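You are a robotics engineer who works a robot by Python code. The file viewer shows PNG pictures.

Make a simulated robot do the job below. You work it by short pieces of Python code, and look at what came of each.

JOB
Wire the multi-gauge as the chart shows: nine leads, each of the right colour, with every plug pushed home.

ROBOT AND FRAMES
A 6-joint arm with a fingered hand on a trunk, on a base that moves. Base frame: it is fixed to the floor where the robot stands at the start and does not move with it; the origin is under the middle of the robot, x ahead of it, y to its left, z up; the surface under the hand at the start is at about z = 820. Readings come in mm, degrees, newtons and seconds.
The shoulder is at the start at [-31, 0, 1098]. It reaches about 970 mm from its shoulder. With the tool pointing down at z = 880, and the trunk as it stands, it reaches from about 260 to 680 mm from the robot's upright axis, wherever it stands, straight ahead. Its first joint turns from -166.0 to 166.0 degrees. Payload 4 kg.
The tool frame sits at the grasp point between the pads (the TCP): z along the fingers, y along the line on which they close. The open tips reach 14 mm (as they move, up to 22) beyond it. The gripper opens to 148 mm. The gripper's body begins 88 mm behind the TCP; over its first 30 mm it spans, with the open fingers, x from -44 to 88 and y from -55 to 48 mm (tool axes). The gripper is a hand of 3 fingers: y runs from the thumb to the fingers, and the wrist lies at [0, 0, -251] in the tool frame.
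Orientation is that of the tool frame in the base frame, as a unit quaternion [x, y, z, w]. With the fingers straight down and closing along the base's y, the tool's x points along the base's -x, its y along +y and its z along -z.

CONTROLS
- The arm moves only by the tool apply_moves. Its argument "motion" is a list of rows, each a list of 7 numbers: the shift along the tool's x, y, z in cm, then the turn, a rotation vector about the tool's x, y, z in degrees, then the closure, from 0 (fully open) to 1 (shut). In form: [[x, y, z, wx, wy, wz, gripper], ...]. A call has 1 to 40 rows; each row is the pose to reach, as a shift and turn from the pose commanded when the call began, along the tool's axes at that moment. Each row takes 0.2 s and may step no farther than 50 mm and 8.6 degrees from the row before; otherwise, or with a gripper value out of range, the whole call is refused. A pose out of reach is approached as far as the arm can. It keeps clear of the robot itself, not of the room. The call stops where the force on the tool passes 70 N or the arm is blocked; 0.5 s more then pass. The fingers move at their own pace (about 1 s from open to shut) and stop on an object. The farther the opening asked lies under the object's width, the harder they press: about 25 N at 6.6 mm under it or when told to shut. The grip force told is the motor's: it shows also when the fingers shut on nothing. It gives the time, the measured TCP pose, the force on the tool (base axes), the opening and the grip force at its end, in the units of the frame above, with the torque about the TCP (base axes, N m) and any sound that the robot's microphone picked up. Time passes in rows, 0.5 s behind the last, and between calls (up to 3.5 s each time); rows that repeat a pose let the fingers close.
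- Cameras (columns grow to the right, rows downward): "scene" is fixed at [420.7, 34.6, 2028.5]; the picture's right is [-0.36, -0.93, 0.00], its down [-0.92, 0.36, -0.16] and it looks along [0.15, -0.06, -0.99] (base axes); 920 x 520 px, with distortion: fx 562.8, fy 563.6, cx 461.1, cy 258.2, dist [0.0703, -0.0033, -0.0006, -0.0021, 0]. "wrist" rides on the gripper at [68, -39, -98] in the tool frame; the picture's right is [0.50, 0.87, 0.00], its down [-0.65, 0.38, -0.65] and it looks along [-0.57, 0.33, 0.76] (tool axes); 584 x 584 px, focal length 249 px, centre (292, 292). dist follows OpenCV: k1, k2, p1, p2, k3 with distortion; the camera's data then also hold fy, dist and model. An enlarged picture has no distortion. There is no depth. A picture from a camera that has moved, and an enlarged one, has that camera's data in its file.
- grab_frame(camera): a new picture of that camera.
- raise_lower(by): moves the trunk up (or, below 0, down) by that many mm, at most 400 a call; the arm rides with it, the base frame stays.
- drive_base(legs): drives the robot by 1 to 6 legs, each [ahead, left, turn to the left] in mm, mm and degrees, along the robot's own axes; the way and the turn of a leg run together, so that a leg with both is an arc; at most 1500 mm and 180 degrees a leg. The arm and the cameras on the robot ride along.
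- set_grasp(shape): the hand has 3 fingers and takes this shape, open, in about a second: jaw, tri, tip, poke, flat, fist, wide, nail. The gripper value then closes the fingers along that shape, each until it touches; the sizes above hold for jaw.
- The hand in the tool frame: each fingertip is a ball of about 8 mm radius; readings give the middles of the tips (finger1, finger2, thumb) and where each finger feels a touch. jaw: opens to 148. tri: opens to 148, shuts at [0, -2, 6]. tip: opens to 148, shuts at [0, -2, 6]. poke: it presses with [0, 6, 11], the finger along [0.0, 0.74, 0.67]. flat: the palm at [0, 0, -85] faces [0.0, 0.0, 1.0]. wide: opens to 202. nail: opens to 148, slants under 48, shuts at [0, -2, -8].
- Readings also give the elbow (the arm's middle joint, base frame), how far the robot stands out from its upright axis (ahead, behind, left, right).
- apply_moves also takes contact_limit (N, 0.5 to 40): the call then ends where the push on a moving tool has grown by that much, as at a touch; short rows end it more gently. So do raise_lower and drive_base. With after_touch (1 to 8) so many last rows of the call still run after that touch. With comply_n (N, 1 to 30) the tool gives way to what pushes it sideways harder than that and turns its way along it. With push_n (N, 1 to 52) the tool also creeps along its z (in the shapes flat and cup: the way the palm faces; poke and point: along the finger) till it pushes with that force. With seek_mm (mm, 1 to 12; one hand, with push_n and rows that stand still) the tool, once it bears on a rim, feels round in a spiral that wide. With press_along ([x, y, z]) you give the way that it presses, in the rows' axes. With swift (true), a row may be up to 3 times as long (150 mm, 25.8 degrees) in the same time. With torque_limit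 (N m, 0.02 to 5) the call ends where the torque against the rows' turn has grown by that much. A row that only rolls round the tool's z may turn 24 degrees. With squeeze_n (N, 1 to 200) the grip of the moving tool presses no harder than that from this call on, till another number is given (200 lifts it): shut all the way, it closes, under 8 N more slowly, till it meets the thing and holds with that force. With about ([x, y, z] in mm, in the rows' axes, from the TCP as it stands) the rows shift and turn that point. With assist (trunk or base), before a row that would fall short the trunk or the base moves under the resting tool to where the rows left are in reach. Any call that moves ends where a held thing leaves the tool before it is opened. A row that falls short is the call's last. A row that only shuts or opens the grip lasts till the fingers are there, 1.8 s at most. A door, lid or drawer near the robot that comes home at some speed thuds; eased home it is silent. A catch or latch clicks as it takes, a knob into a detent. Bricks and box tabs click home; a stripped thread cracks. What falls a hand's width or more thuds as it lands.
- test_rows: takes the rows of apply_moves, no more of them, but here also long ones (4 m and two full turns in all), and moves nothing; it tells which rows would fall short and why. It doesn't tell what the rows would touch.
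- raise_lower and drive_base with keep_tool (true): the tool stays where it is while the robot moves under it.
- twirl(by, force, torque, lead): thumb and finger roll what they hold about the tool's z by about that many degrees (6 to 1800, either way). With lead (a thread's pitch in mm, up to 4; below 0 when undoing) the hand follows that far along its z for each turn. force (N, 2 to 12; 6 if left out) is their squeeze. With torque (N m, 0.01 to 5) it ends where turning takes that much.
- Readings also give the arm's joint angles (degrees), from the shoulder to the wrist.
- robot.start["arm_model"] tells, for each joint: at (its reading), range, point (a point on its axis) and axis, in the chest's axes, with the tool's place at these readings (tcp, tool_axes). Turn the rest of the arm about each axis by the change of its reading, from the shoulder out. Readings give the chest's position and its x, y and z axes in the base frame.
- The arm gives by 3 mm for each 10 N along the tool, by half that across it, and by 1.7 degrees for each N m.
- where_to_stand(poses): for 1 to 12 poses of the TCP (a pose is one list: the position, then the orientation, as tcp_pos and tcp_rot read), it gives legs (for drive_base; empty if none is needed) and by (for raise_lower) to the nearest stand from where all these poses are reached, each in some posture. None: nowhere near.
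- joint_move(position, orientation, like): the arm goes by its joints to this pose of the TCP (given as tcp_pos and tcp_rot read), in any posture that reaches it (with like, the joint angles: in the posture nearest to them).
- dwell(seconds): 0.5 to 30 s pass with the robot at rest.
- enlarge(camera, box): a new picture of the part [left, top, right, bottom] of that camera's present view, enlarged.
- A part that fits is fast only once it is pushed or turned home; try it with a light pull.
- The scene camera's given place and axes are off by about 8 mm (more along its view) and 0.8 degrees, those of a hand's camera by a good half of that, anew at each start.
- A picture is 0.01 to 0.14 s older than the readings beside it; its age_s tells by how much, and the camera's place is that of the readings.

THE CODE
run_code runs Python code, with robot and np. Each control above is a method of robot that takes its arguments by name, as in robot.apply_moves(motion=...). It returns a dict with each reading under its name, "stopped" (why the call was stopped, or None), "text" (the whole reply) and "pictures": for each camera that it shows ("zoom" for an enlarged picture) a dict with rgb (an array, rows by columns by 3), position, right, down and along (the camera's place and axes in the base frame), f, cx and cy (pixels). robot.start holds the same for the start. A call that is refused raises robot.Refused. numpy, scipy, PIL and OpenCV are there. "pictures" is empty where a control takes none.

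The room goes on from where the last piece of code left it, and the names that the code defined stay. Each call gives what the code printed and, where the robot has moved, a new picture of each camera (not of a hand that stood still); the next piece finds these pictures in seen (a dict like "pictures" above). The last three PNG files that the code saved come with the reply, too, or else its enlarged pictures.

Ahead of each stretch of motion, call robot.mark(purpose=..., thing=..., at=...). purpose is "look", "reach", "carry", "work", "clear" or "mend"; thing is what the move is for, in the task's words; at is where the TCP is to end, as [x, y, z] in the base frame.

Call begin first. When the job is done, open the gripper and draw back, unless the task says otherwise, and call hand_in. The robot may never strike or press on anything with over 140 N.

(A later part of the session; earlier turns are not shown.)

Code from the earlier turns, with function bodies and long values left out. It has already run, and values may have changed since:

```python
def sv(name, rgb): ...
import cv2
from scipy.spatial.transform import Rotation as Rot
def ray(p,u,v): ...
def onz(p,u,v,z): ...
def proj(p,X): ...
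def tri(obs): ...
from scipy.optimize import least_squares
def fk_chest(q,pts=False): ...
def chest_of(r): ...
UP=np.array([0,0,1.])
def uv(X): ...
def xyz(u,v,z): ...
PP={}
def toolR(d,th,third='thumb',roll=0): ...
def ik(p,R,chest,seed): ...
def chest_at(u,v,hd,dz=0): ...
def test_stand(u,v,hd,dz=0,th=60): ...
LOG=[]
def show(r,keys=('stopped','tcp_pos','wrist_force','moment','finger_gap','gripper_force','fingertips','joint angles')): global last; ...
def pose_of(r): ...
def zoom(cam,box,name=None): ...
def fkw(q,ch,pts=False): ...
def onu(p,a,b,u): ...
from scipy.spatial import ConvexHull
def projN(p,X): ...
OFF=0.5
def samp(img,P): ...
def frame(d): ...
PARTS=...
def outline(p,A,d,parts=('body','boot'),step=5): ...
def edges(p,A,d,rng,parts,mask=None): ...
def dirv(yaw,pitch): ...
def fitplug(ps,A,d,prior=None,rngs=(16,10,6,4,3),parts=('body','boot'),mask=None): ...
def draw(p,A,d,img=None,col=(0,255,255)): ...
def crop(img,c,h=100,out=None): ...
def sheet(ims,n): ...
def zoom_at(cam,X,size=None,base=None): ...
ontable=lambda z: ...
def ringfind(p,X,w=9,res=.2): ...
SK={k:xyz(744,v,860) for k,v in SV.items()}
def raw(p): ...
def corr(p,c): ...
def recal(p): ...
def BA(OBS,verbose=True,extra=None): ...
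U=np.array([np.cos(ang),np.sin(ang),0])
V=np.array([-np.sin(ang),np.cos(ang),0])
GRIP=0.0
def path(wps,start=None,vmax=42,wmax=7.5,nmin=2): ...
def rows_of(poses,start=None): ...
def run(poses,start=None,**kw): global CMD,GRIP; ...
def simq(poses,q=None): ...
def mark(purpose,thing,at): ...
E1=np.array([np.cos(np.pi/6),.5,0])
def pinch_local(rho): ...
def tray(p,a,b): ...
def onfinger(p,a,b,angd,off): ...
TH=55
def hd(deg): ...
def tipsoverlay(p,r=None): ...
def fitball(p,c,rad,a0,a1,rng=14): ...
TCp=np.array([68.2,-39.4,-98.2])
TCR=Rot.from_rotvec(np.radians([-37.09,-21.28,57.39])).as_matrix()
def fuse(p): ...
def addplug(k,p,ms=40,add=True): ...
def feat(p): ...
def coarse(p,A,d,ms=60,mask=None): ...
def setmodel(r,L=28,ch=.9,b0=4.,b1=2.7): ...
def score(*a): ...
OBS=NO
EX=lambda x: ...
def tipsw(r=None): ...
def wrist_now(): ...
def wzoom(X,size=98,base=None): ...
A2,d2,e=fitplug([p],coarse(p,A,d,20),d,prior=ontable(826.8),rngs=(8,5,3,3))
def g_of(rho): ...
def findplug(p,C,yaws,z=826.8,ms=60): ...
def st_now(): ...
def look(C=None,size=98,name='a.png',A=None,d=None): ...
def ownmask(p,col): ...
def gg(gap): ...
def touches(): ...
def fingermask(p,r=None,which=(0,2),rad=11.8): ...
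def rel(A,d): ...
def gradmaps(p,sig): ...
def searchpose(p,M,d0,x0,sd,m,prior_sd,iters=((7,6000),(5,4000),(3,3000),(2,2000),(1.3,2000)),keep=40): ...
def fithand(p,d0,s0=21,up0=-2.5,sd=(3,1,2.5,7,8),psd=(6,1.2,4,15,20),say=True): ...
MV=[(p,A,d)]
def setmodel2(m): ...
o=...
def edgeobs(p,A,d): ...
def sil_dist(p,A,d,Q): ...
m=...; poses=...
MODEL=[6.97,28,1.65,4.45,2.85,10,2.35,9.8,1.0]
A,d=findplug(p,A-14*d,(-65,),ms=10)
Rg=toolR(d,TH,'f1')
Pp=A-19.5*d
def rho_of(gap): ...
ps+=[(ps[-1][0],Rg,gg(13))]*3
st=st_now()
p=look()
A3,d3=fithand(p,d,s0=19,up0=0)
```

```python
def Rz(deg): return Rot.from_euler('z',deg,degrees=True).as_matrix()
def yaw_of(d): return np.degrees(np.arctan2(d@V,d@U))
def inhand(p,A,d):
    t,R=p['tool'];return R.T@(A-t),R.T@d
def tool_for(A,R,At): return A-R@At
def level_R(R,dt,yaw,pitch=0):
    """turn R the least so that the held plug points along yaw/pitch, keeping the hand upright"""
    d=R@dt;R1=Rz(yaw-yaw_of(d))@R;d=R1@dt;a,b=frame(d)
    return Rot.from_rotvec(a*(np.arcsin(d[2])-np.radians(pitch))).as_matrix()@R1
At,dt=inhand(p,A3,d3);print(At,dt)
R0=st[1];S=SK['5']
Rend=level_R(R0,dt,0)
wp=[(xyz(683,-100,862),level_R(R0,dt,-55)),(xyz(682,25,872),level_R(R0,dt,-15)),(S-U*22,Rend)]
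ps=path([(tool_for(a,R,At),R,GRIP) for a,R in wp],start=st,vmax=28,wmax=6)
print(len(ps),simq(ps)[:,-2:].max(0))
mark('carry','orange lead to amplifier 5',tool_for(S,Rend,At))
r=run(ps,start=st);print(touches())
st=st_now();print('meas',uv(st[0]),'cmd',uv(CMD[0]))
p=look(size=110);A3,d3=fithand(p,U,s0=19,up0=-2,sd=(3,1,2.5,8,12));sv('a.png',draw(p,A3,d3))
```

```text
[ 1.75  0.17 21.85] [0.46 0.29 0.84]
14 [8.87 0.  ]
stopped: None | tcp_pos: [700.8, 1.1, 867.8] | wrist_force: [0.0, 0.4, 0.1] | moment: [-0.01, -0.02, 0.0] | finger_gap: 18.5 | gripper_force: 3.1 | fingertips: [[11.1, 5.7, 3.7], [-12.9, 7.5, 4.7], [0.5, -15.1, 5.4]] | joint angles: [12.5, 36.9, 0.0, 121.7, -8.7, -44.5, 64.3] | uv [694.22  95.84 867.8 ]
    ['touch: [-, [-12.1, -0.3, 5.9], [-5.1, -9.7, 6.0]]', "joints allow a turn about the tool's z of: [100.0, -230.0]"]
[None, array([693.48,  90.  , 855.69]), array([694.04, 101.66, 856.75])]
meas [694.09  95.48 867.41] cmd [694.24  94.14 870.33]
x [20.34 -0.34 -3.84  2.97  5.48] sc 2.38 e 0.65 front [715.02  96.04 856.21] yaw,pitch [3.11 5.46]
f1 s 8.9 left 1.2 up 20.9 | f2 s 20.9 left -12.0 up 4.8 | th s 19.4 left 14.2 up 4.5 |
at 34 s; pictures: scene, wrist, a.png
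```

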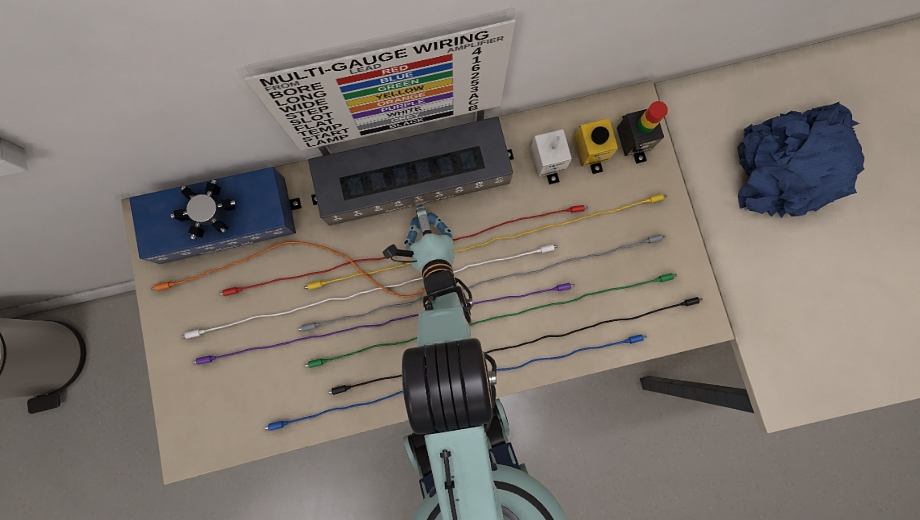

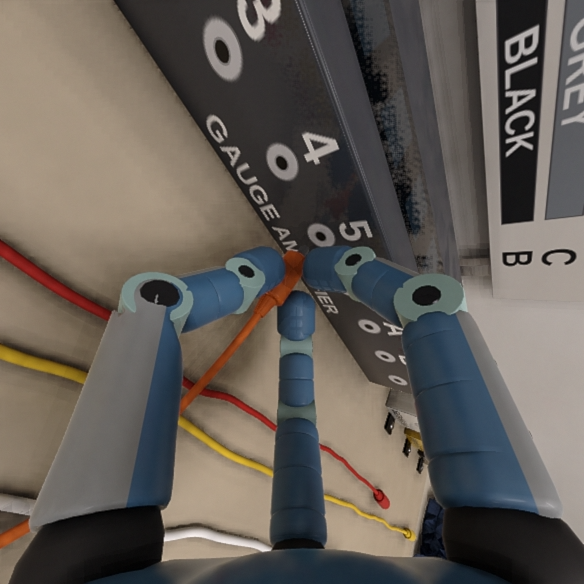

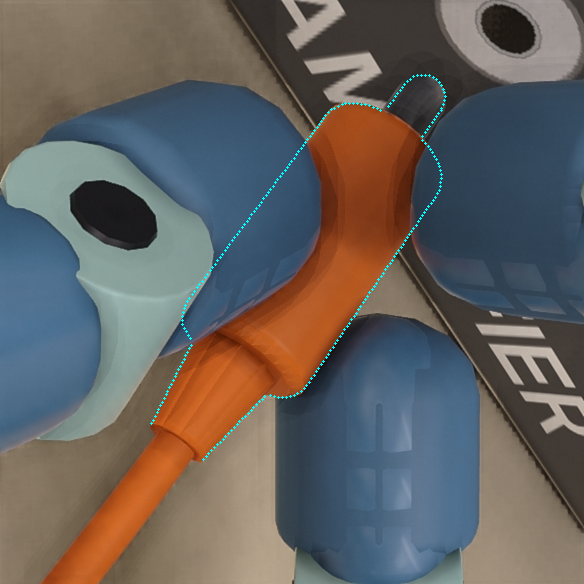

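```python
W8=wrist_now()
for k in ['3','4','5','A','B']:
    q=wzoom(SK[k],base=W8);c,s,Y,I=ringfind(q,SK[k],w=4);print(k,round(s,2),uv(Y),uv(Y-SK[k]))
    if s>.6: OBS.append((k,q,c))
    if k=='5': sv('b.png',np.hstack([q['rgb'],cv2.resize(np.dstack([I[::-1,::-1]]*3),(584,584))]))
q=feat(recal(zoom_at('scene',SK['5']-U*30)));sv('c.png',np.hstack([crop(q['rgb'],projN(q,A3)[0],120,600),crop(draw(q,A3,d3),projN(q,A3)[0],120,600)]))
```

```text
3 0.67 [735.01 182.8  860.45] [ 0.   -0.63  0.77]
4 0.68 [735.21 138.93 860.37] [ 0.   -0.43  0.68]
5 0.72 [735.37  94.91 860.22] [ 0.   -0.43  0.54]
A 0.69 [735.69   6.4  860.3 ] [-0.   -0.84  0.62]
B 0.69 [735.85 -37.74 860.21] [ 0.   -0.93  0.53]
at 34 s; pictures: b.png, c.png
```

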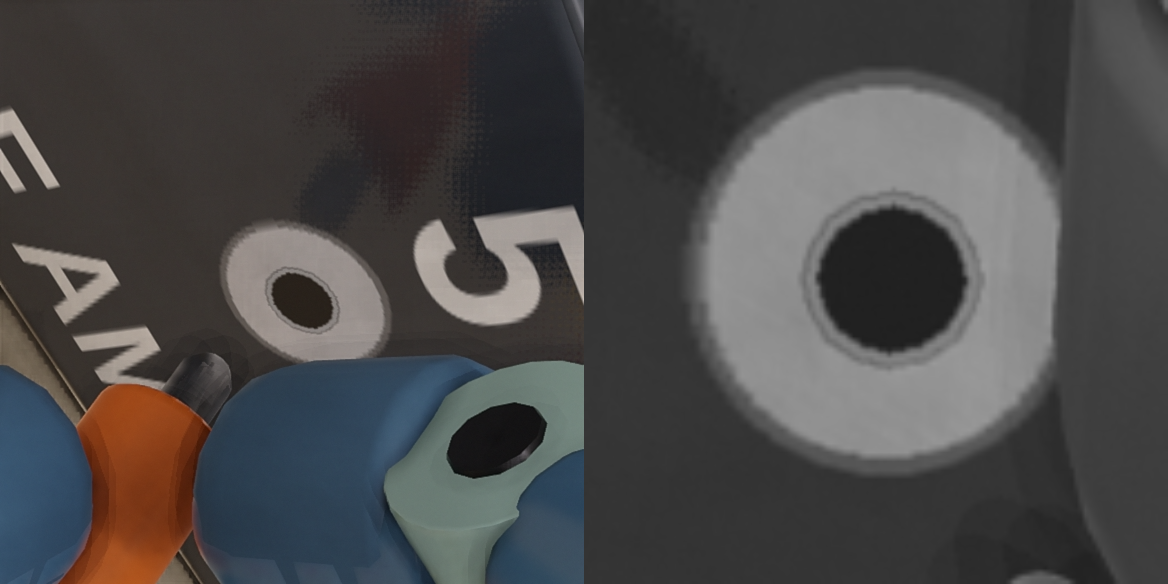

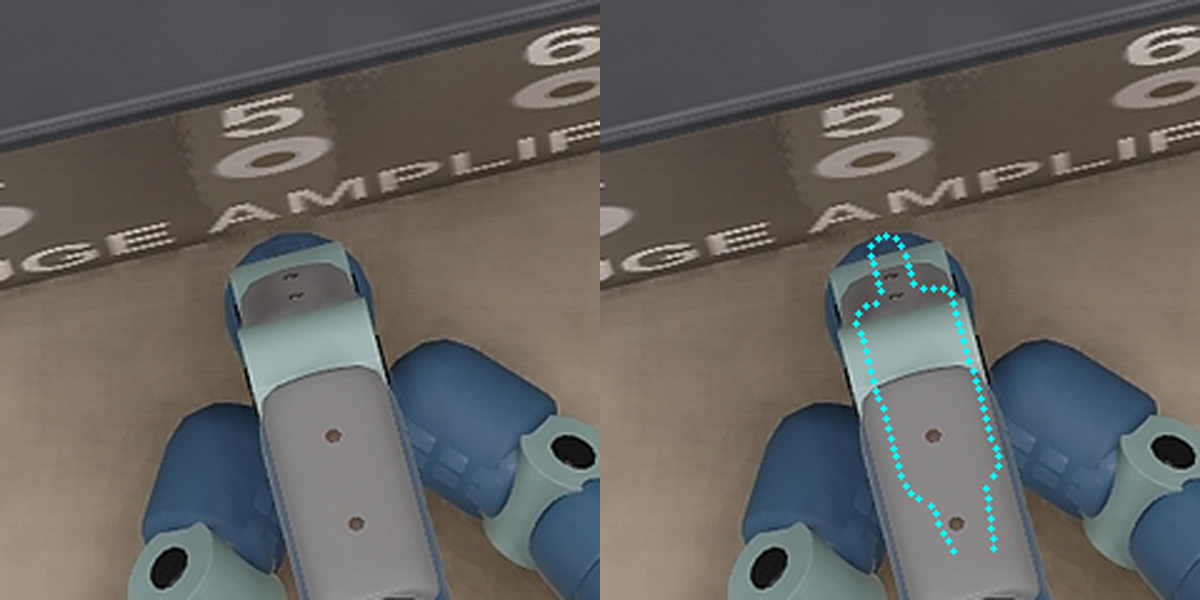

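```python
E2=np.array([-.5,np.cos(np.pi/6),0])
def rimedges(p,A,d,rng,mask):
    "near half of the boot's end rim: lit side against the darker end face"
    a,b=frame(d);ph=np.linspace(0,2*np.pi,28,endpoint=False);s,r=PARTS['boot'][1]
    L=np.c_[0*ph+s,r*np.cos(ph),r*np.sin(ph)];X=A-L[:,:1]*d+L[:,1:2]*a+L[:,2:]*b
    v=p['position']-(A-s*d);v-=d*(v@d);v/=np.linalg.norm(v);n=(L[:,1:2]*a+L[:,2:]*b)/r
    ok=n@v>.3;L=L[ok];P=projN(p,X[ok]);c=projN(p,A-s*d)[0]
    T=projN(p,X[ok]+np.cross(d,n[ok])*.1)-P;N=np.c_[T[:,1],-T[:,0]];N/=np.linalg.norm(N,axis=1,keepdims=True);N*=np.sign(((P-c)*N).sum(1))[:,None]
    t=np.arange(-rng,rng+.01,.5);I=samp(p['ft'],P[:,None]+t[None,:,None]*N[:,None])[...,2]
    G=np.gradient(I,axis=1)*np.exp(-.5*(t/rng/1.5)**2);k=G.argmax(1);ok=(G.max(1)>.15)&(k>0)&(k<len(t)-1)&mask(P)
    return np.c_[L,N][ok],(P+t[k][:,None]*N)[ok]
_edges0=edges
def edges(p,A,d,rng,parts,mask=None):
    O,Q=_edges0(p,A,d,rng,[k for k in parts if k!='rim'],mask)
    if 'rim' in parts:
        O2,Q2=rimedges(p,A,d,rng+2,mask or (lambda P:np.ones(len(P),bool)));O=np.r_[O,O2];Q=np.r_[Q,Q2]
    return O,Q
_draw0=draw
def draw(p,A,d,img=None,col=(0,255,255)):
    img=_draw0(p,A,d,img,col);a,b=frame(d);s,r=PARTS['boot'][1]
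    for t in np.linspace(0,6.28,20):
        x,y=projN(p,A-s*d+r*(a*np.cos(t)+b*np.sin(t)))[0];cv2.circle(img,(int(round(x-OFF)),int(round(y-OFF))),1,(255,255,0),-1)
    return img
# check on plugs whose pose is known (on the table)
for p_,A_,d_ in MV[:2]:
    Af,df,e=fitplug([p_],A_,d_,rngs=(6,4,3),parts=('body','boot','pin','rim'))
    print('free fit',uv(Af-A_),round(yaw_of(df)-yaw_of(d_),2),np.degrees(np.arcsin(df[2])).round(2),e)
t,R=p['tool'];m=fingermask(p);M=t+R@np.array([-8.5,-4.9,6.])
for w in (.01,1.5,8):
    def prior(A,d):
        a,b=frame(d);return np.array([(A-M)@a*w])
    Af,df,e=fitplug([p],A3,d3,prior=prior,rngs=(6,4,3),parts=('body','boot','pin','rim'),mask=m);a,b=frame(df)
    print(w,round(e,3),'pin',uv(Af+9.8*df),'yaw,pitch',round(yaw_of(df),1),np.degrees(np.arcsin(df[2])).round(1),'s,left,up',np.array([(Af-M)@df,(Af-M)@a,(Af-M)@b]))
sv('a.png',cv2.resize(draw(p,Af,df)[40:500,100:500],None,fx=2,fy=2))
```

```text
free fit [0.39 1.91 1.42] -1.6 -2.16 0.46117960598546026
free fit [0.72 1.3  1.15] -0.87 -1.38 0.6995451240215089
0.01 0.602 pin [724.89  96.4  857.05] yaw,pitch 2.9 5.4 s,left,up [21.32 -0.64 -1.81]
1.5 0.623 pin [724.88  96.41 857.05] yaw,pitch 2.9 5.4 s,left,up [21.32 -0.62 -1.77]
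8 0.693 pin [724.55  96.66 857.27] yaw,pitch 2.5 4.6 s,left,up [21.04 -0.14 -1.15]
at 34 s; pictures: a.png
```

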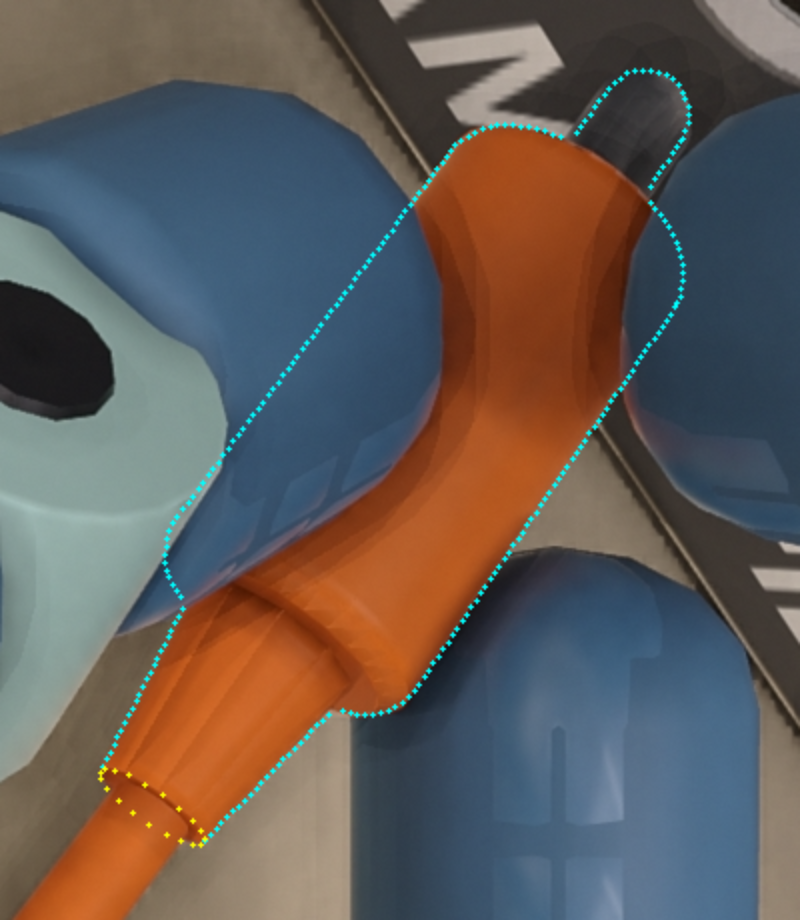

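```python
KN=[]
for p_,A_,d_ in MV[:2]:
    KN.append((p_,*fitplug([p_],A_,d_,prior=ontable(826.9),rngs=(6,4,3),parts=('body','boot','pin'))[:2]))
for Lb in (10,10.15,10.3,10.5):
    MODEL[5]=Lb;setmodel2(MODEL);out=[]
    for p_,A_,d_ in KN:
        Af,df,e=fitplug([p_],A_,d_,rngs=(6,4,3),parts=('body','boot','pin','rim'))
        out.append(np.r_[(Af-A_)[2],(Af-28*df-A_+28*d_)[2],yaw_of(df)-yaw_of(d_),np.degrees(np.arcsin(df[2])),e])
    Af,df,e=fitplug([p],A3,d3,prior=lambda A,d:np.array([(A-M)@frame(d)[0]*2]),rngs=(6,4,3),parts=('body','boot','pin','rim'),mask=m);a,b=frame(df)
    print(Lb,out,'\n   ',round(e,3),'pin',uv(Af+9.8*df),round(yaw_of(df),1),np.degrees(np.arcsin(df[2])).round(1),np.array([(Af-M)@df,(Af-M)@a,(Af-M)@b]))
```

```text
10 [array([ 1.18,  2.28, -1.58, -2.27,  0.45]), array([ 1.23,  2.04, -1.1 , -1.67,  0.69])] 
    0.617 pin [724.87  96.4  857.07] 2.9 5.3 [21.3  -0.6  -1.74]
10.15 [array([ 1.1 ,  2.43, -1.91, -2.75,  0.47]), array([ 1.18,  2.18, -1.34, -2.07,  0.69])] 
    0.622 pin [725.02  96.27 856.87] 2.7 5.1 [21.44 -0.66 -1.84]
10.3 [array([ 0.98,  2.52, -2.18, -3.16,  0.49]), array([ 1.19,  2.49, -1.69, -2.66,  0.68])] 
    0.627 pin [725.21  96.11 856.67] 2.6 5.0 [21.61 -0.76 -1.96]
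10.5 [array([ 0.82,  2.73, -2.74, -3.94,  0.51]), array([ 1.2 ,  2.86, -2.09, -3.41,  0.67])] 
    0.621 pin [725.42  95.92 856.41] 2.3 4.6 [21.81 -0.82 -2.05]
at 34 s; pictures: none, as the robot has not moved
```

```python
MODEL[5]=9.7;setmodel2(MODEL)
MLOC=np.array([-8.5,-4.9,6.])
def fithand(p,d0,s0=20,up0=-1,sd=(3,.7,2,6,8),psd=(6,1.0,4,15,20),say=True,x0=None,wl=3):
    m=fingermask(p);t,R=p['tool'];T=np.array(last['fingertips']);mid=(T[1]+T[2])/2
    M=t+R@(mid-E2*(mid@E2)-E1*2.7+[0,0,1])
    A,d,x,sc=searchpose(p,M,d0,(s0,0,up0,0,0),sd,m,np.array(psd))
    A,d,e=fitplug([p],A,d,prior=lambda A,d:np.array([((A-M)@frame(d)[0])*wl]),rngs=(6,4,3),parts=('body','boot','pin','rim'),mask=m);a,b=frame(d)
    if say: print('fit sc',round(sc,2),'e',round(e,2),'pin',uv(A+9.8*d),'yaw,pitch',np.array([yaw_of(d),np.degrees(np.arcsin(d[2]))]),'s,left,up',np.array([(A-M)@d,(A-M)@a,(A-M)@b]))
    return A,d
A3,d3=fithand(p,U);At,dt=inhand(p,A3,d3)
S=xyz(735.37,94.91,860.22)
Rend=level_R(p['tool'][1],dt,0)
tgt=tool_for(S-U*12.8,Rend,At)
ps=path([(tgt,Rend,GRIP)],start=p['tool'],vmax=8,wmax=3);ps+=ps[-1:]
r=run(ps,start=p['tool']);print(touches())
st=st_now();print('meas',uv(st[0]),'cmd',uv(CMD[0]))
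p=look(size=110);A3,d3=fithand(p,U);im=draw(p,A3,d3)
def drawring(p,S,im,col=(0,255,0)):
    for r_ in (3.25,8.75):
        for t in np.linspace(0,6.28,30):
            x,y=projN(p,S+r_*(V*np.cos(t)+UP*np.sin(t)))[0];cv2.circle(im,(int(round(x-OFF)),int(round(y-OFF))),1,col,-1)
    return im
q=wzoom(SK['4']);c,s,Y,I=ringfind(q,SK['4'],w=4);S=SK['5']+(Y-SK['4']);print('socket',uv(S),s)
sv('a.png',drawring(p,S,im))
```

```text
fit sc 2.37 e 0.64 pin [724.49  96.84 857.41] yaw,pitch [3.29 5.59] s,left,up [21.03 -0.38 -1.35]
stopped: None | tcp_pos: [710.3, -1.1, 874.6] | wrist_force: [0.0, -0.1, -1.0] | moment: [0.04, -0.01, -0.01] | finger_gap: 18.5 | gripper_force: 3.3 | fingertips: [[11.1, 5.7, 3.7], [-12.9, 7.5, 4.7], [0.5, -15.1, 5.4]] | joint angles: [11.0, 34.1, 0.0, 118.5, -3.6, -32.7, 63.5] | uv [703.93  94.94 874.6 ]
    ['touch: [-, [-11.3, 1.5, 6.4], [-5.2, -10.1, 7.0]]', "joints allow a turn about the tool's z of: [110.0, -230.0]"]
[None, array([703.  ,  87.98, 863.57]), array([703.63, 101.06, 862.75])]
meas [703.16  94.56 874.57] cmd [703.06  95.3  873.13]
fit sc 2.33 e 0.67 pin [732.59  94.33 863.35] yaw,pitch [0.24 3.2 ] s,left,up [21.14 -0.39 -1.38]
socket [735.37  95.27 860.88] 0.7132569551467896
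at 35 s; pictures: scene, wrist, a.png
```

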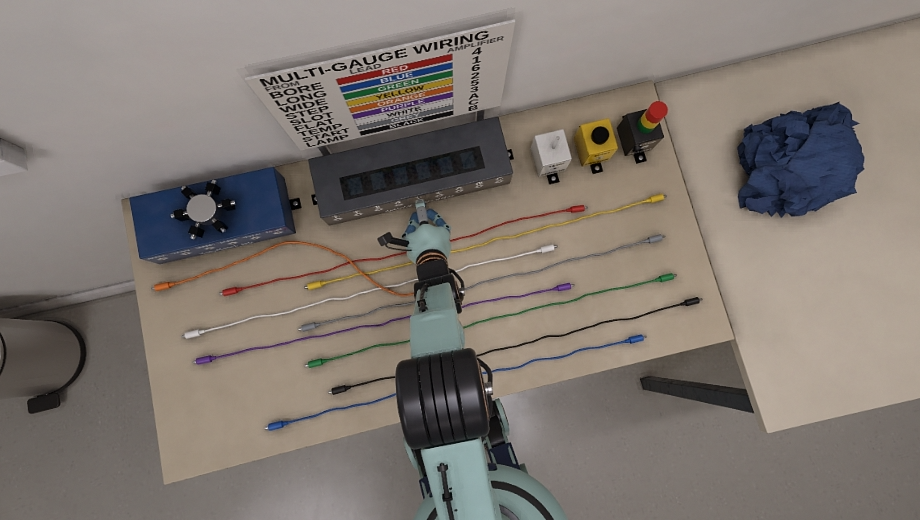

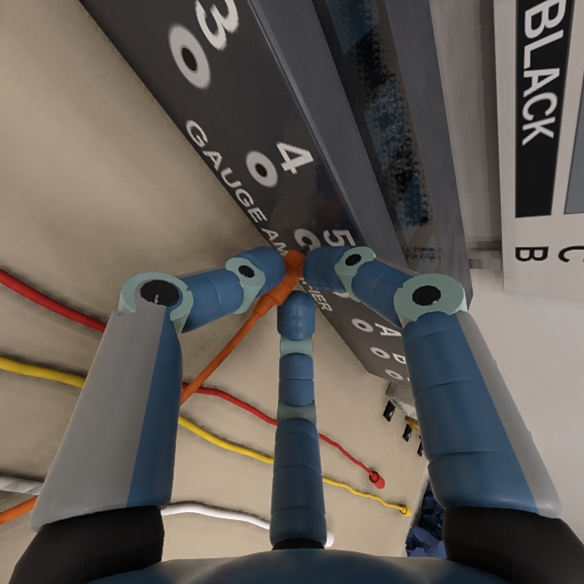

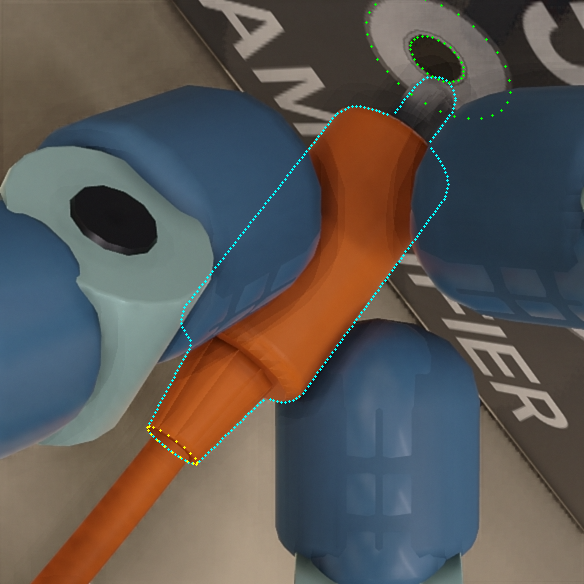

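```python
print([ (r_['chest position']) for r_ in LOG[-4:]])
t,R=p['tool'];pin=A3+9.8*d3;e=S-pin;e-=U*(e@U);gap=(S-pin)@U
ps=[(t+e+U*.5,R,GRIP),(t+e+U*1.5,R,GRIP)]+[(t+e+U*x+UP*min(1.0,max(0,x-gap-2)*.25),R,GRIP) for x in np.arange(3,gap+7.6,1.4)]
mark('work','push the orange plug into amplifier 5',ps[-1][0])
r=run(ps,start=p['tool'],contact_limit=4);print(touches())
st=st_now();print('meas',uv(st[0]),'cmd',uv(CMD[0]))
p=look(size=110);A3,d3=fithand(p,U);im=draw(p,A3,d3)
q=wzoom(SK['4']);c,s,Y,I=ringfind(q,SK['4'],w=4);S=SK['5']+(Y-SK['4']);print('socket',uv(S),s)
sv('a.png',np.hstack([p['rgb'],drawring(p,S,im)]))
```

```text
[[65.6, 116.2, 1103.7], [65.6, 116.2, 1103.8], [65.6, 116.2, 1103.8], [65.6, 116.2, 1103.8]]
stopped: stopped in row 6: the held thing left the tool; the commanded pose is now the measured one | tcp_pos: [714.5, -1.0, 874.2] | wrist_force: [0.0, 0.3, -0.3] | moment: [-0.04, 0.01, -0.03] | finger_gap: 15.4 | gripper_force: 2.4 | fingertips: [[9.9, 6.0, 3.6], [-10.8, 6.0, 4.2], [-0.4, -11.7, 4.7]] | joint angles: [10.9, 34.9, 0.0, 117.4, -3.4, -32.3, 63.4] | uv [708.08  95.61 874.2 ]
    ["joints allow a turn about the tool's z of: [110.0, -230.0]", 'stopped in row 6: the held thing left the tool; the commanded pose is now the measured one']
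[]
meas [708.13  95.01 872.31] cmd [713.16  95.51 873.1 ]
fit sc 1.39 e 0.86 pin [728.05  88.2  857.32] yaw,pitch [-17.72   5.51] s,left,up [12.01 -0.03 -6.7 ]
socket [735.37  95.05 861.09] 0.708660364151001
at 38 s; pictures: scene, wrist, a.png
```

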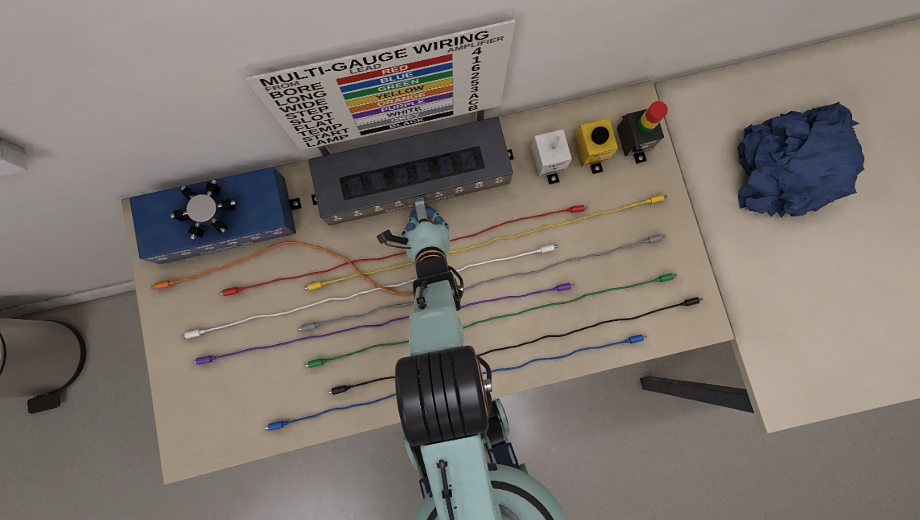

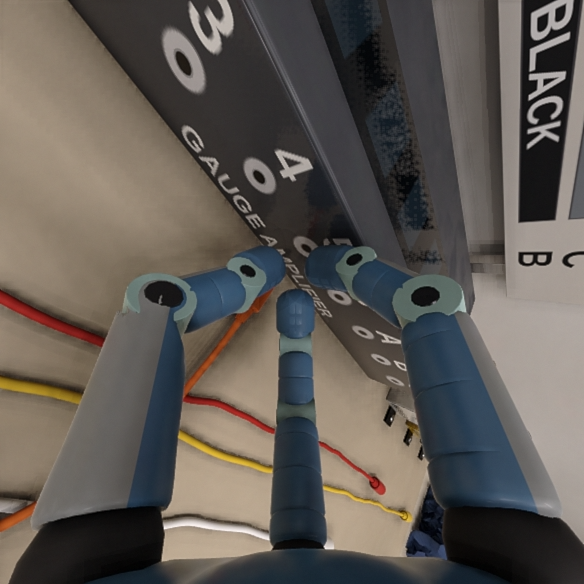

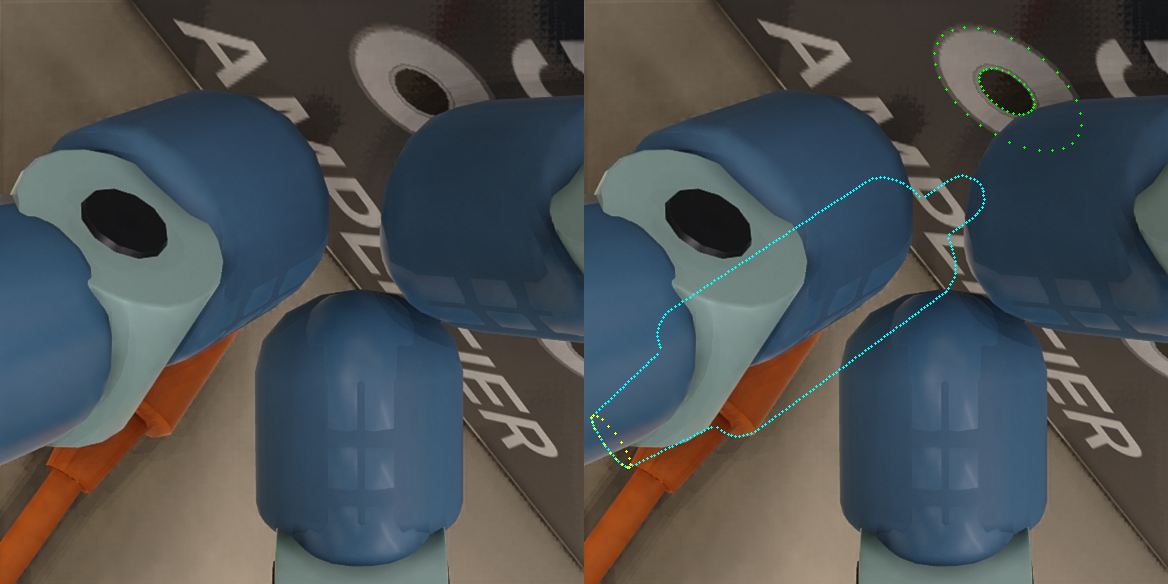

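```python
print(last['text'])
for i in range(3):
    w=robot.grab_frame(camera='wrist')['pictures']['wrist'];Rm=np.c_[w['right'],w['down'],w['along']]@TCR.T
    print(uv(w['position']-Rm@TCp),w['age_s'],np.degrees(Rot.from_matrix(Rm@pose_of(last)[1].T).as_rotvec()))
for r_ in LOG[-14:]:
    w=r_['pictures'].get('wrist')
    if w is None: print(r_['time_s'],'no picture');continue
    Rm=np.c_[w['right'],w['down'],w['along']]@TCR.T
    print(r_['time_s'],uv(w['position']-Rm@TCp-np.array(r_['tcp_pos'])),np.degrees(Rot.from_matrix(Rm@pose_of(r_)[1].T).as_rotvec()),w['age_s'])
sv('a.png',np.hstack([LOG[-1]['pictures']['wrist']['rgb'],LOG[-2]['pictures']['wrist']['rgb']]))
```

```text
time_s: 37.0
tcp_pos: [714.5, -1.0, 874.2]
tcp_rot: [0.888, 0.158, 0.406, 0.149]
wrist_force: [0.0, 0.3, -0.3]
moment: [-0.04, 0.01, -0.03]
finger_gap: 15.4
gripper_force: 2.4
shape: jaw
fingertips: [[9.9, 6.0, 3.6], [-10.8, 6.0, 4.2], [-0.4, -11.7, 4.7]]
joint angles: [10.9, 34.9, 0.0, 117.4, -3.4, -32.3, 63.4]
elbow: [378.1, 71.1, 1340.9]
joints allow a turn about the tool's z of: [110.0, -230.0]
trunk travel left (down, up): [-250.0, 67.0]
robot x, y, heading: [126.5, 118.1, -0.2]
stands out: [612.0, 293.0, 354.0, 260.0]
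chest position: [65.6, 116.1, 1103.8]
chest axes: [[0.988, -0.0023, -0.1542], [0.0024, 1.0, 0.0], [0.1542, -0.0004, 0.988]]
stopped in row 6: the held thing left the tool; the commanded pose is now the measured one
[708.35  94.68 870.39] 0.029 [ 0.07 -0.05  0.24]
[708.35  94.68 870.39] 0.029 [ 0.07 -0.05  0.24]
[708.35  94.68 870.39] 0.029 [ 0.07 -0.05  0.24]
17.6 no picture
18.6 no picture
19.5 no picture
20.9 no picture
22.1 no picture
23.1 no picture
24.4 no picture
25.8 no picture
27.6 no picture
28.4 no picture
30.8 no picture
34.0 no picture
35.3 no picture
37.0 no picture
Traceback (most recent call last):
  File "code55", line 11, in <module>
    sv('a.png',np.hstack([LOG[-1]['pictures']['wrist']['rgb'],LOG[-2]['pictures']['wrist']['rgb']]))
                          ~~~~~~~~~~~~~~~~~~~^^^^^^^^^
KeyError: 'wrist'
at 38 s; pictures: none, as the robot has not moved
```

```python
r=show(robot.dwell(seconds=0.5))
def campose():
    w=robot.grab_frame(camera='wrist')['pictures']['wrist'];Rm=np.c_[w['right'],w['down'],w['along']]@TCR.T
    return w['position']-Rm@TCp,Rm
print(uv(campose()[0]))
for r_ in LOG[-14:]:
    pf,Rf=fkw(np.array(r_['joint angles']),chest_of(r_));print(r_['time_s'],uv(np.array(r_['tcp_pos'])),uv(pf-np.array(r_['tcp_pos'])),r_['wrist_force'])
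```

```text
stopped: None | tcp_pos: [714.5, -1.0, 874.1] | wrist_force: [-0.9, -1.1, -0.6] | moment: [-0.01, 0.03, 0.04] | finger_gap: 13.7 | gripper_force: 0.0 | fingertips: [[11.8, 7.1, 5.6], [-13.1, 6.8, 5.9], [-0.3, -14.4, 5.1]] | joint angles: [10.9, 34.9, 0.0, 117.4, -3.4, -32.3, 63.4] | uv [708.08  95.61 874.1 ]
    ['mean force: [0.13, 0.29, 0.03]']
[708.35  94.68 870.39]
18.6 [681.84 -98.22 844.2 ] [ 0.07 -0.57  1.16] [0.1, -0.4, -0.3]
19.5 [ 680.95 -100.56  840.8 ] [ 0.35 -0.23  2.16] [1.0, -0.3, 0.3]
20.9 [ 681.58 -100.78  841.4 ] [-0.22 -0.27  0.66] [0.2, -1.6, 5.1]
22.1 [ 682.28 -100.68  840.3 ] [-0.51 -0.38  1.15] [1.3, 0.2, 4.5]
23.1 [ 682.22 -100.99  839.5 ] [-1.38  0.18  0.85] [-0.7, -1.4, 2.0]
24.4 [ 681.59 -101.58  838.8 ] [0.23 0.76 1.27] [0.3, -0.4, -0.2]
25.8 [ 682.34 -101.89  843.  ] [-1.17 -0.    0.12] [0.0, 0.2, -0.3]
27.6 [681.66 -99.15 842.9 ] [-0.49 -1.59  0.14] [-0.6, 0.2, 2.4]
28.4 [ 681.02 -101.86  844.1 ] [ 0.23 -0.01  1.37] [0.3, 0.8, 0.6]
30.8 [ 683.84 -103.29  840.8 ] [-1.27  0.6   0.47] [-0.3, 0.2, 0.5]
34.0 [694.22  95.84 867.8 ] [0.05 0.33 0.9 ] [0.0, 0.4, 0.1]
35.3 [703.93  94.94 874.6 ] [-1.36 -0.26  1.62] [0.0, -0.1, -1.0]
37.0 [708.08  95.61 874.2 ] [-0.64 -0.8  -1.53] [0.0, 0.3, -0.3]
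38.4 [708.08  95.61 874.1 ] [-0.65 -0.71 -1.43] [-0.9, -1.1, -0.6]
at 38 s; pictures: scene, wrist
```

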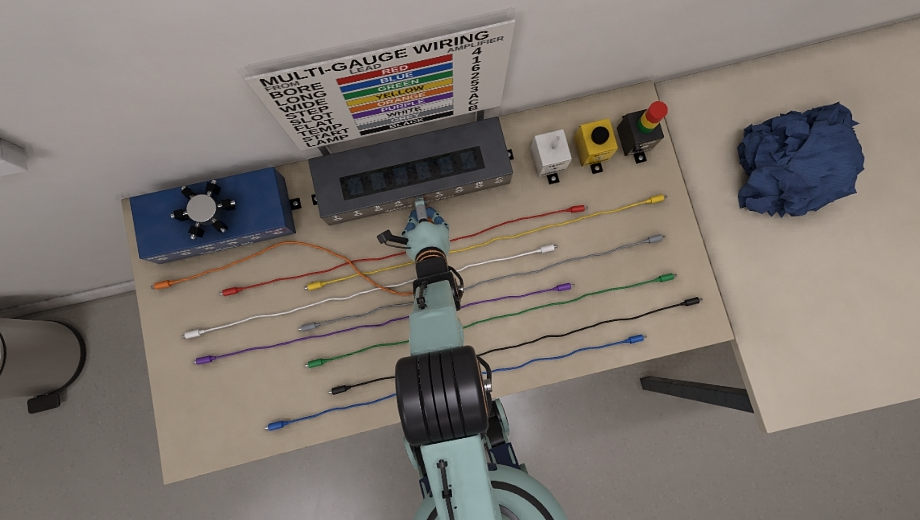

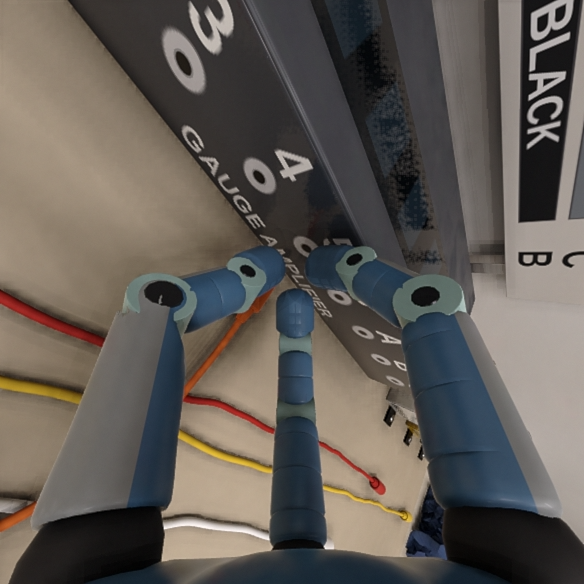

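```python
def meas():
    """best guess of the tool pose from TCP reading, camera place and joints"""
    tc,Rc=campose();t,R=pose_of(last);pf,Rf=fkw(np.array(last['joint angles']),chest_of(last))
    return (t+tc+(pf-[-.3,-.1,.9]))/3,Rot.from_matrix([R,Rc]).mean().as_matrix()
def setpose(p,T):
    p['tool']=T;p['raw']=(T[0]+T[1]@TCp,T[1]@TCR);p['fused']=1;return recal(p)
def wrist_now():
    return setpose(robot.grab_frame(camera='wrist')['pictures']['wrist'],meas())
def wzoom(X,size=98,base=None):
    base=base or wrist_now();return feat(setpose(zoom_at('wrist',X,size,base=base),base['tool']))
def fittable(p,C,yaw,sd=(8,8,15),z=826.9,masked=True):
    m=fingermask(p,which=(0,1,2)) if masked else (lambda P:np.ones(len(P),bool))
    M=np.r_[C[:2],z];A,d,x,sc=searchpose(p,M,hd(yaw),(14,0,0,0,0),(sd[0],sd[1],1e-3,sd[2],1e-3),m,np.array([30,30,1,60,1]))
    A,d,e=fitplug([p],A,d,prior=ontable(z),rngs=(6,4,3),parts=('body','boot','pin','rim'),mask=m)
    print('plug front',uv(A),'yaw',round(yaw_of(d),1),'sc',round(sc,2),'e',round(e,2));return A,d
p=wzoom(xyz(695,95,827),130)
print(uv(onz(p,300,300,827)))
A,d=fittable(p,xyz(705,95,827),0);sv('a.png',draw(p,A,d))
```

```text
[695.15  93.66 827.  ]
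plug front [725.63  82.56 826.9 ] yaw 2.8 sc 2.04 e 0.54
at 38 s; pictures: a.png
```

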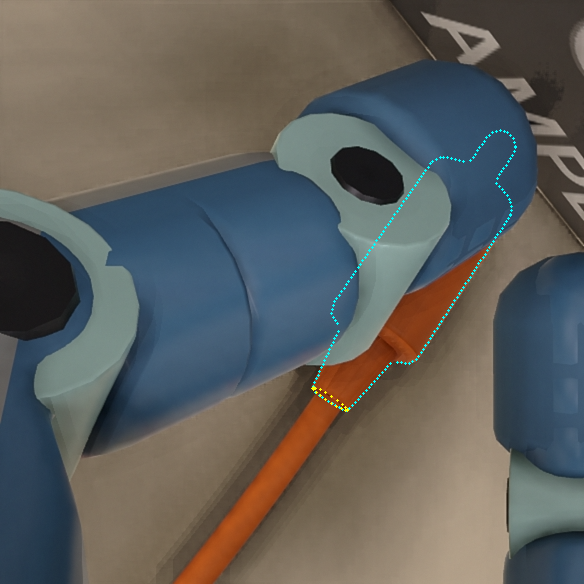

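```python
TH=57
Rg=toolR(d,TH,'f1');Pp=A-20.5*d;Pp[2]=828.8
st=meas()
def gpose(rho): return Pp-Rg@pinch_local(rho)
mark('mend','orange lead: pick the fallen plug up again',gpose(16))
ps=path([(gpose(21.5)+[0,0,14]-d*4,Rg,gg(27)),(gpose(21.5)+[0,0,2],Rg,gg(27))],start=st,vmax=12,wmax=3)
r=run(ps,start=st,squeeze_n=6);print([uv(a) for a in tipsw()]);print(touches())
st=meas();print('meas',uv(st[0]),'cmd',uv(CMD[0]))
p=wzoom(A-14*d);A,d=fittable(p,A-14*d,yaw_of(d),(2,2,4));sv('a.png',draw(p,A,d,tipsoverlay(p)))
```

```text
stopped: None | tcp_pos: [708.2, -14.4, 841.3] | wrist_force: [0.2, -0.7, 0.1] | moment: [-0.01, 0.01, 0.0] | finger_gap: 28.2 | gripper_force: 0.0 | fingertips: [[18.9, 11.0, 5.2], [-17.9, 11.1, 6.0], [-0.4, -21.1, 5.3]] | joint angles: [14.9, 41.6, 0.0, 118.1, -13.2, -45.8, 65.8] | uv [703.64  81.48 841.3 ]
    ["joints allow a turn about the tool's z of: [100.0, -230.0]"]
[array([719.91,  82.2 , 856.79]), array([704.11,  62.88, 829.74]), array([701.31,  99.43, 829.22])]
[]
meas [704.35  81.66 841.36] cmd [705.98  81.59 843.08]
plug front [724.74  83.2  827.05] yaw 2.7 sc 2.77 e 0.78
at 40 s; pictures: scene, wrist, a.png
```

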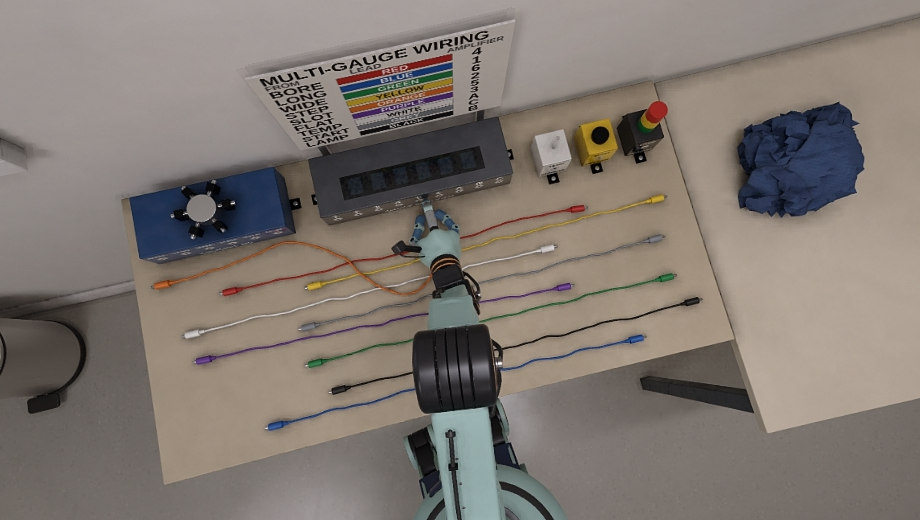

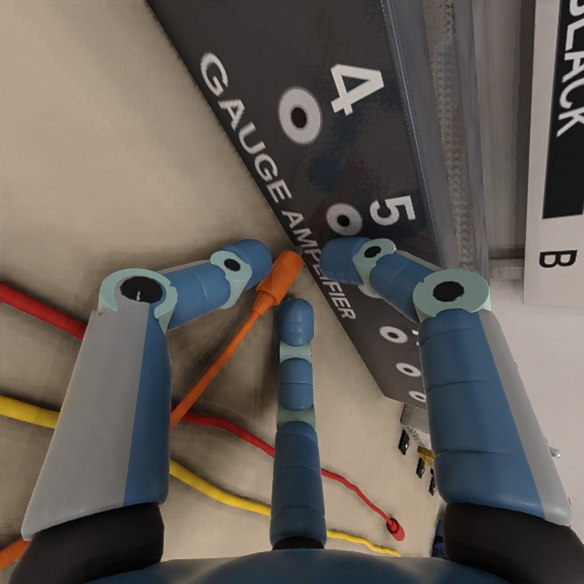

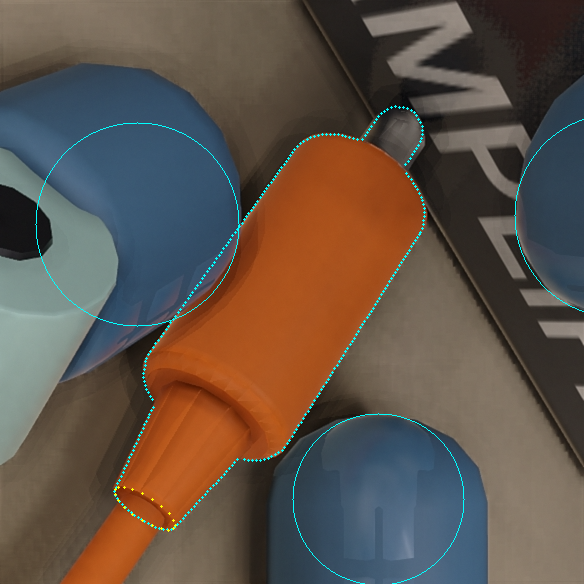

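```python
Pp=A-20.5*d;Pp[2]=828.3
ps=[(gpose(rho_of(g)),Rg,gg(g)) for g in (27,23.5,20,16.5)]
ps+=[(ps[-1][0],Rg,gg(11.5))]*2
ps+=[(ps[-1][0]+UP*z-U*z*.6,Rg,gg(11.5)) for z in (1,2.5,4,4)]
r=run(ps,start=st,squeeze_n=6);print([uv(a) for a in tipsw()]);print(touches())
st=meas();print('meas',uv(st[0]),'cmd',uv(CMD[0]))
p=look();A3,d3=fithand(p,d);rel(A3,d3);sv('a.png',draw(p,A3,d3))
```

```text
stopped: None | tcp_pos: [707.1, -12.8, 844.2] | wrist_force: [0.2, 0.0, 0.1] | moment: [-0.02, 0.0, 0.0] | finger_gap: 15.2 | gripper_force: 4.7 | fingertips: [[9.5, 5.1, 3.2], [-10.8, 6.6, 5.8], [0.1, -15.6, 6.2]] | joint angles: [14.8, 41.2, 0.0, 118.7, -13.0, -46.1, 65.7] | uv [702.34  82.92 844.2 ]
    ['touch: [-, [-9.9, 0.5, 6.4], [-4.1, -11.1, 7.1]]', "joints allow a turn about the tool's z of: [100.0, -230.0]"]
[array([710.87,  83.67, 851.49]), array([704.41,  71.86, 836.  ]), array([702.7 ,  96.48, 834.31])]
[None, array([703.41,  77.55, 833.75]), array([702.98,  90.48, 832.68])]
meas [702.15  82.64 843.53] cmd [701.25  82.21 842.38]
fit sc 2.29 e 0.79 pin [732.73  84.93 831.25] yaw,pitch [ 2.85 -0.94] s,left,up [20.22  0.8   0.06]
f1 s 12.4 left -0.2 up 19.9 | f2 s 19.2 left -11.7 up 4.3 | th s 19.7 left 13.0 up 2.6 |
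at 43 s; pictures: scene, wrist, a.png
```

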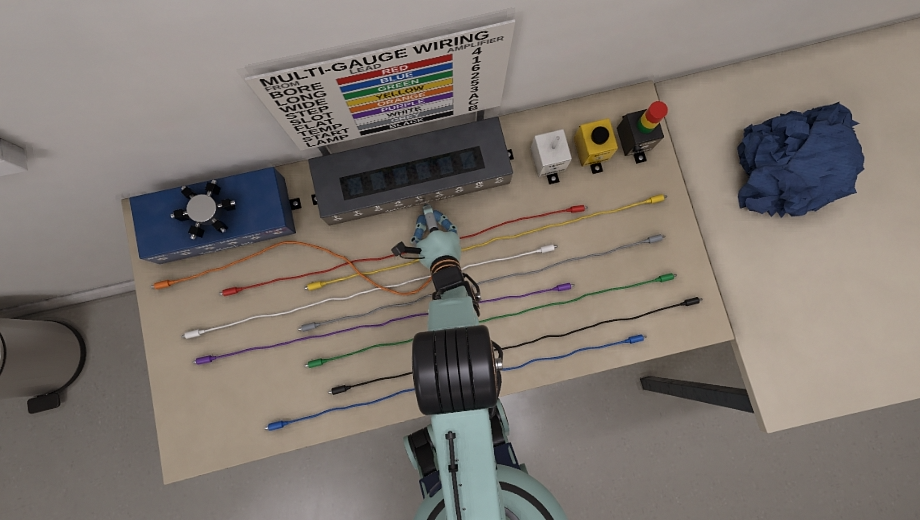

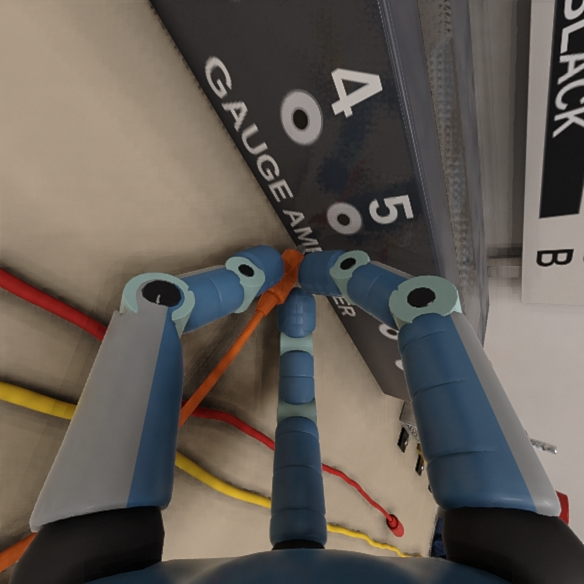

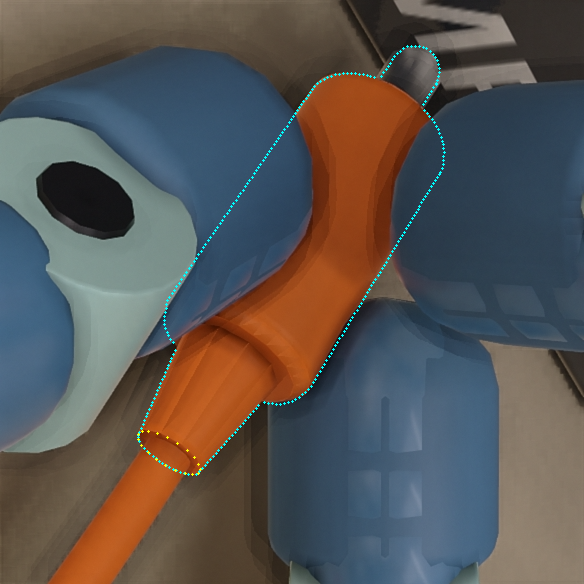

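```python
def rel(A,d,p=None):
    a,b=frame(d);t,R=p['tool'] if p else meas()
    for n,T in zip(('f1','f2','th'),last['fingertips']):
        T=t+R@np.array(T);print(n,'s',round(-(T-A)@d,1),'left',round((T-A)@a,1),'up',round((T-A)@b,1),end=' | ')
    print()
def socket_now(k,base=None,near=None):
    """the socket's place in the frame of the present picture, from the rings beside it"""
    base=base or wrist_now();D=[]
    for n in near or [k]:
        q=wzoom(SK[n],base=base);c,s,Y,I=ringfind(q,SK[n],w=4)
        if s>.6: D.append(Y-SK[n])
    return SK[k]+np.mean(D,0)
At,dt=inhand(p,A3,d3);S=socket_now('5',near=['4','5']);print(uv(S))
Rend=level_R(p['tool'][1],dt,0);tgt=tool_for(S-U*12.8,Rend,At)
mark('carry','orange lead to amplifier 5',tgt)
ps=path([((st[0]+tgt)/2-U*3,Rend,GRIP),(tgt,Rend,GRIP)],start=p['tool'],vmax=9,wmax=3);ps+=ps[-1:]
r=run(ps,start=p['tool']);print(touches())
def check(k,near,size=110,name='a.png',**kw):
    global p,A3,d3,S
    base=wrist_now();t,R=base['tool'];print('meas',uv(t),'cmd',uv(CMD[0]))
    p=wzoom(t+R@np.array([-3,-2,13.]),size,base);A3,d3=fithand(p,U,**kw);rel(A3,d3,p);S=socket_now(k,base,near)
    print('pin - socket',uv(A3+9.8*d3-S));sv(name,np.hstack([p['rgb'],drawring(p,S,draw(p,A3,d3))]))
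check('5',['4'])
```

```text
[735.37  95.37 860.4 ]
stopped: None | tcp_pos: [708.7, -3.0, 871.5] | wrist_force: [-0.6, -0.7, 0.8] | moment: [0.02, 0.0, 0.0] | finger_gap: 14.4 | gripper_force: 6.0 | fingertips: [[4.8, 2.7, 2.0], [-9.7, 6.9, 4.9], [0.4, -15.3, 5.4]] | joint angles: [12.3, 37.0, 0.0, 120.9, -7.3, -44.8, 64.4] | uv [702.6   92.84 871.5 ]
    ['touch: [-, [-10.7, 1.5, 6.6], [-4.4, -10.6, 6.5]]', "joints allow a turn about the tool's z of: [100.0, -230.0]"]
[None, array([703.7 ,  86.22, 860.77]), array([703.25,  99.85, 860.34])]
meas [701.84  93.35 871.56] cmd [701.51  94.6  872.18]
fit sc 2.15 e 0.6 pin [733.07  95.5  860.28] yaw,pitch [2.68 1.37] s,left,up [20.94  0.67 -1.26]
f1 s 16.5 left -0.8 up 15.5 | f2 s 20.3 left -11.5 up 5.2 | th s 20.2 left 12.8 up 3.0 | 
pin - socket [-2.3   0.54  1.11]
at 45 s; pictures: scene, wrist, a.png
```

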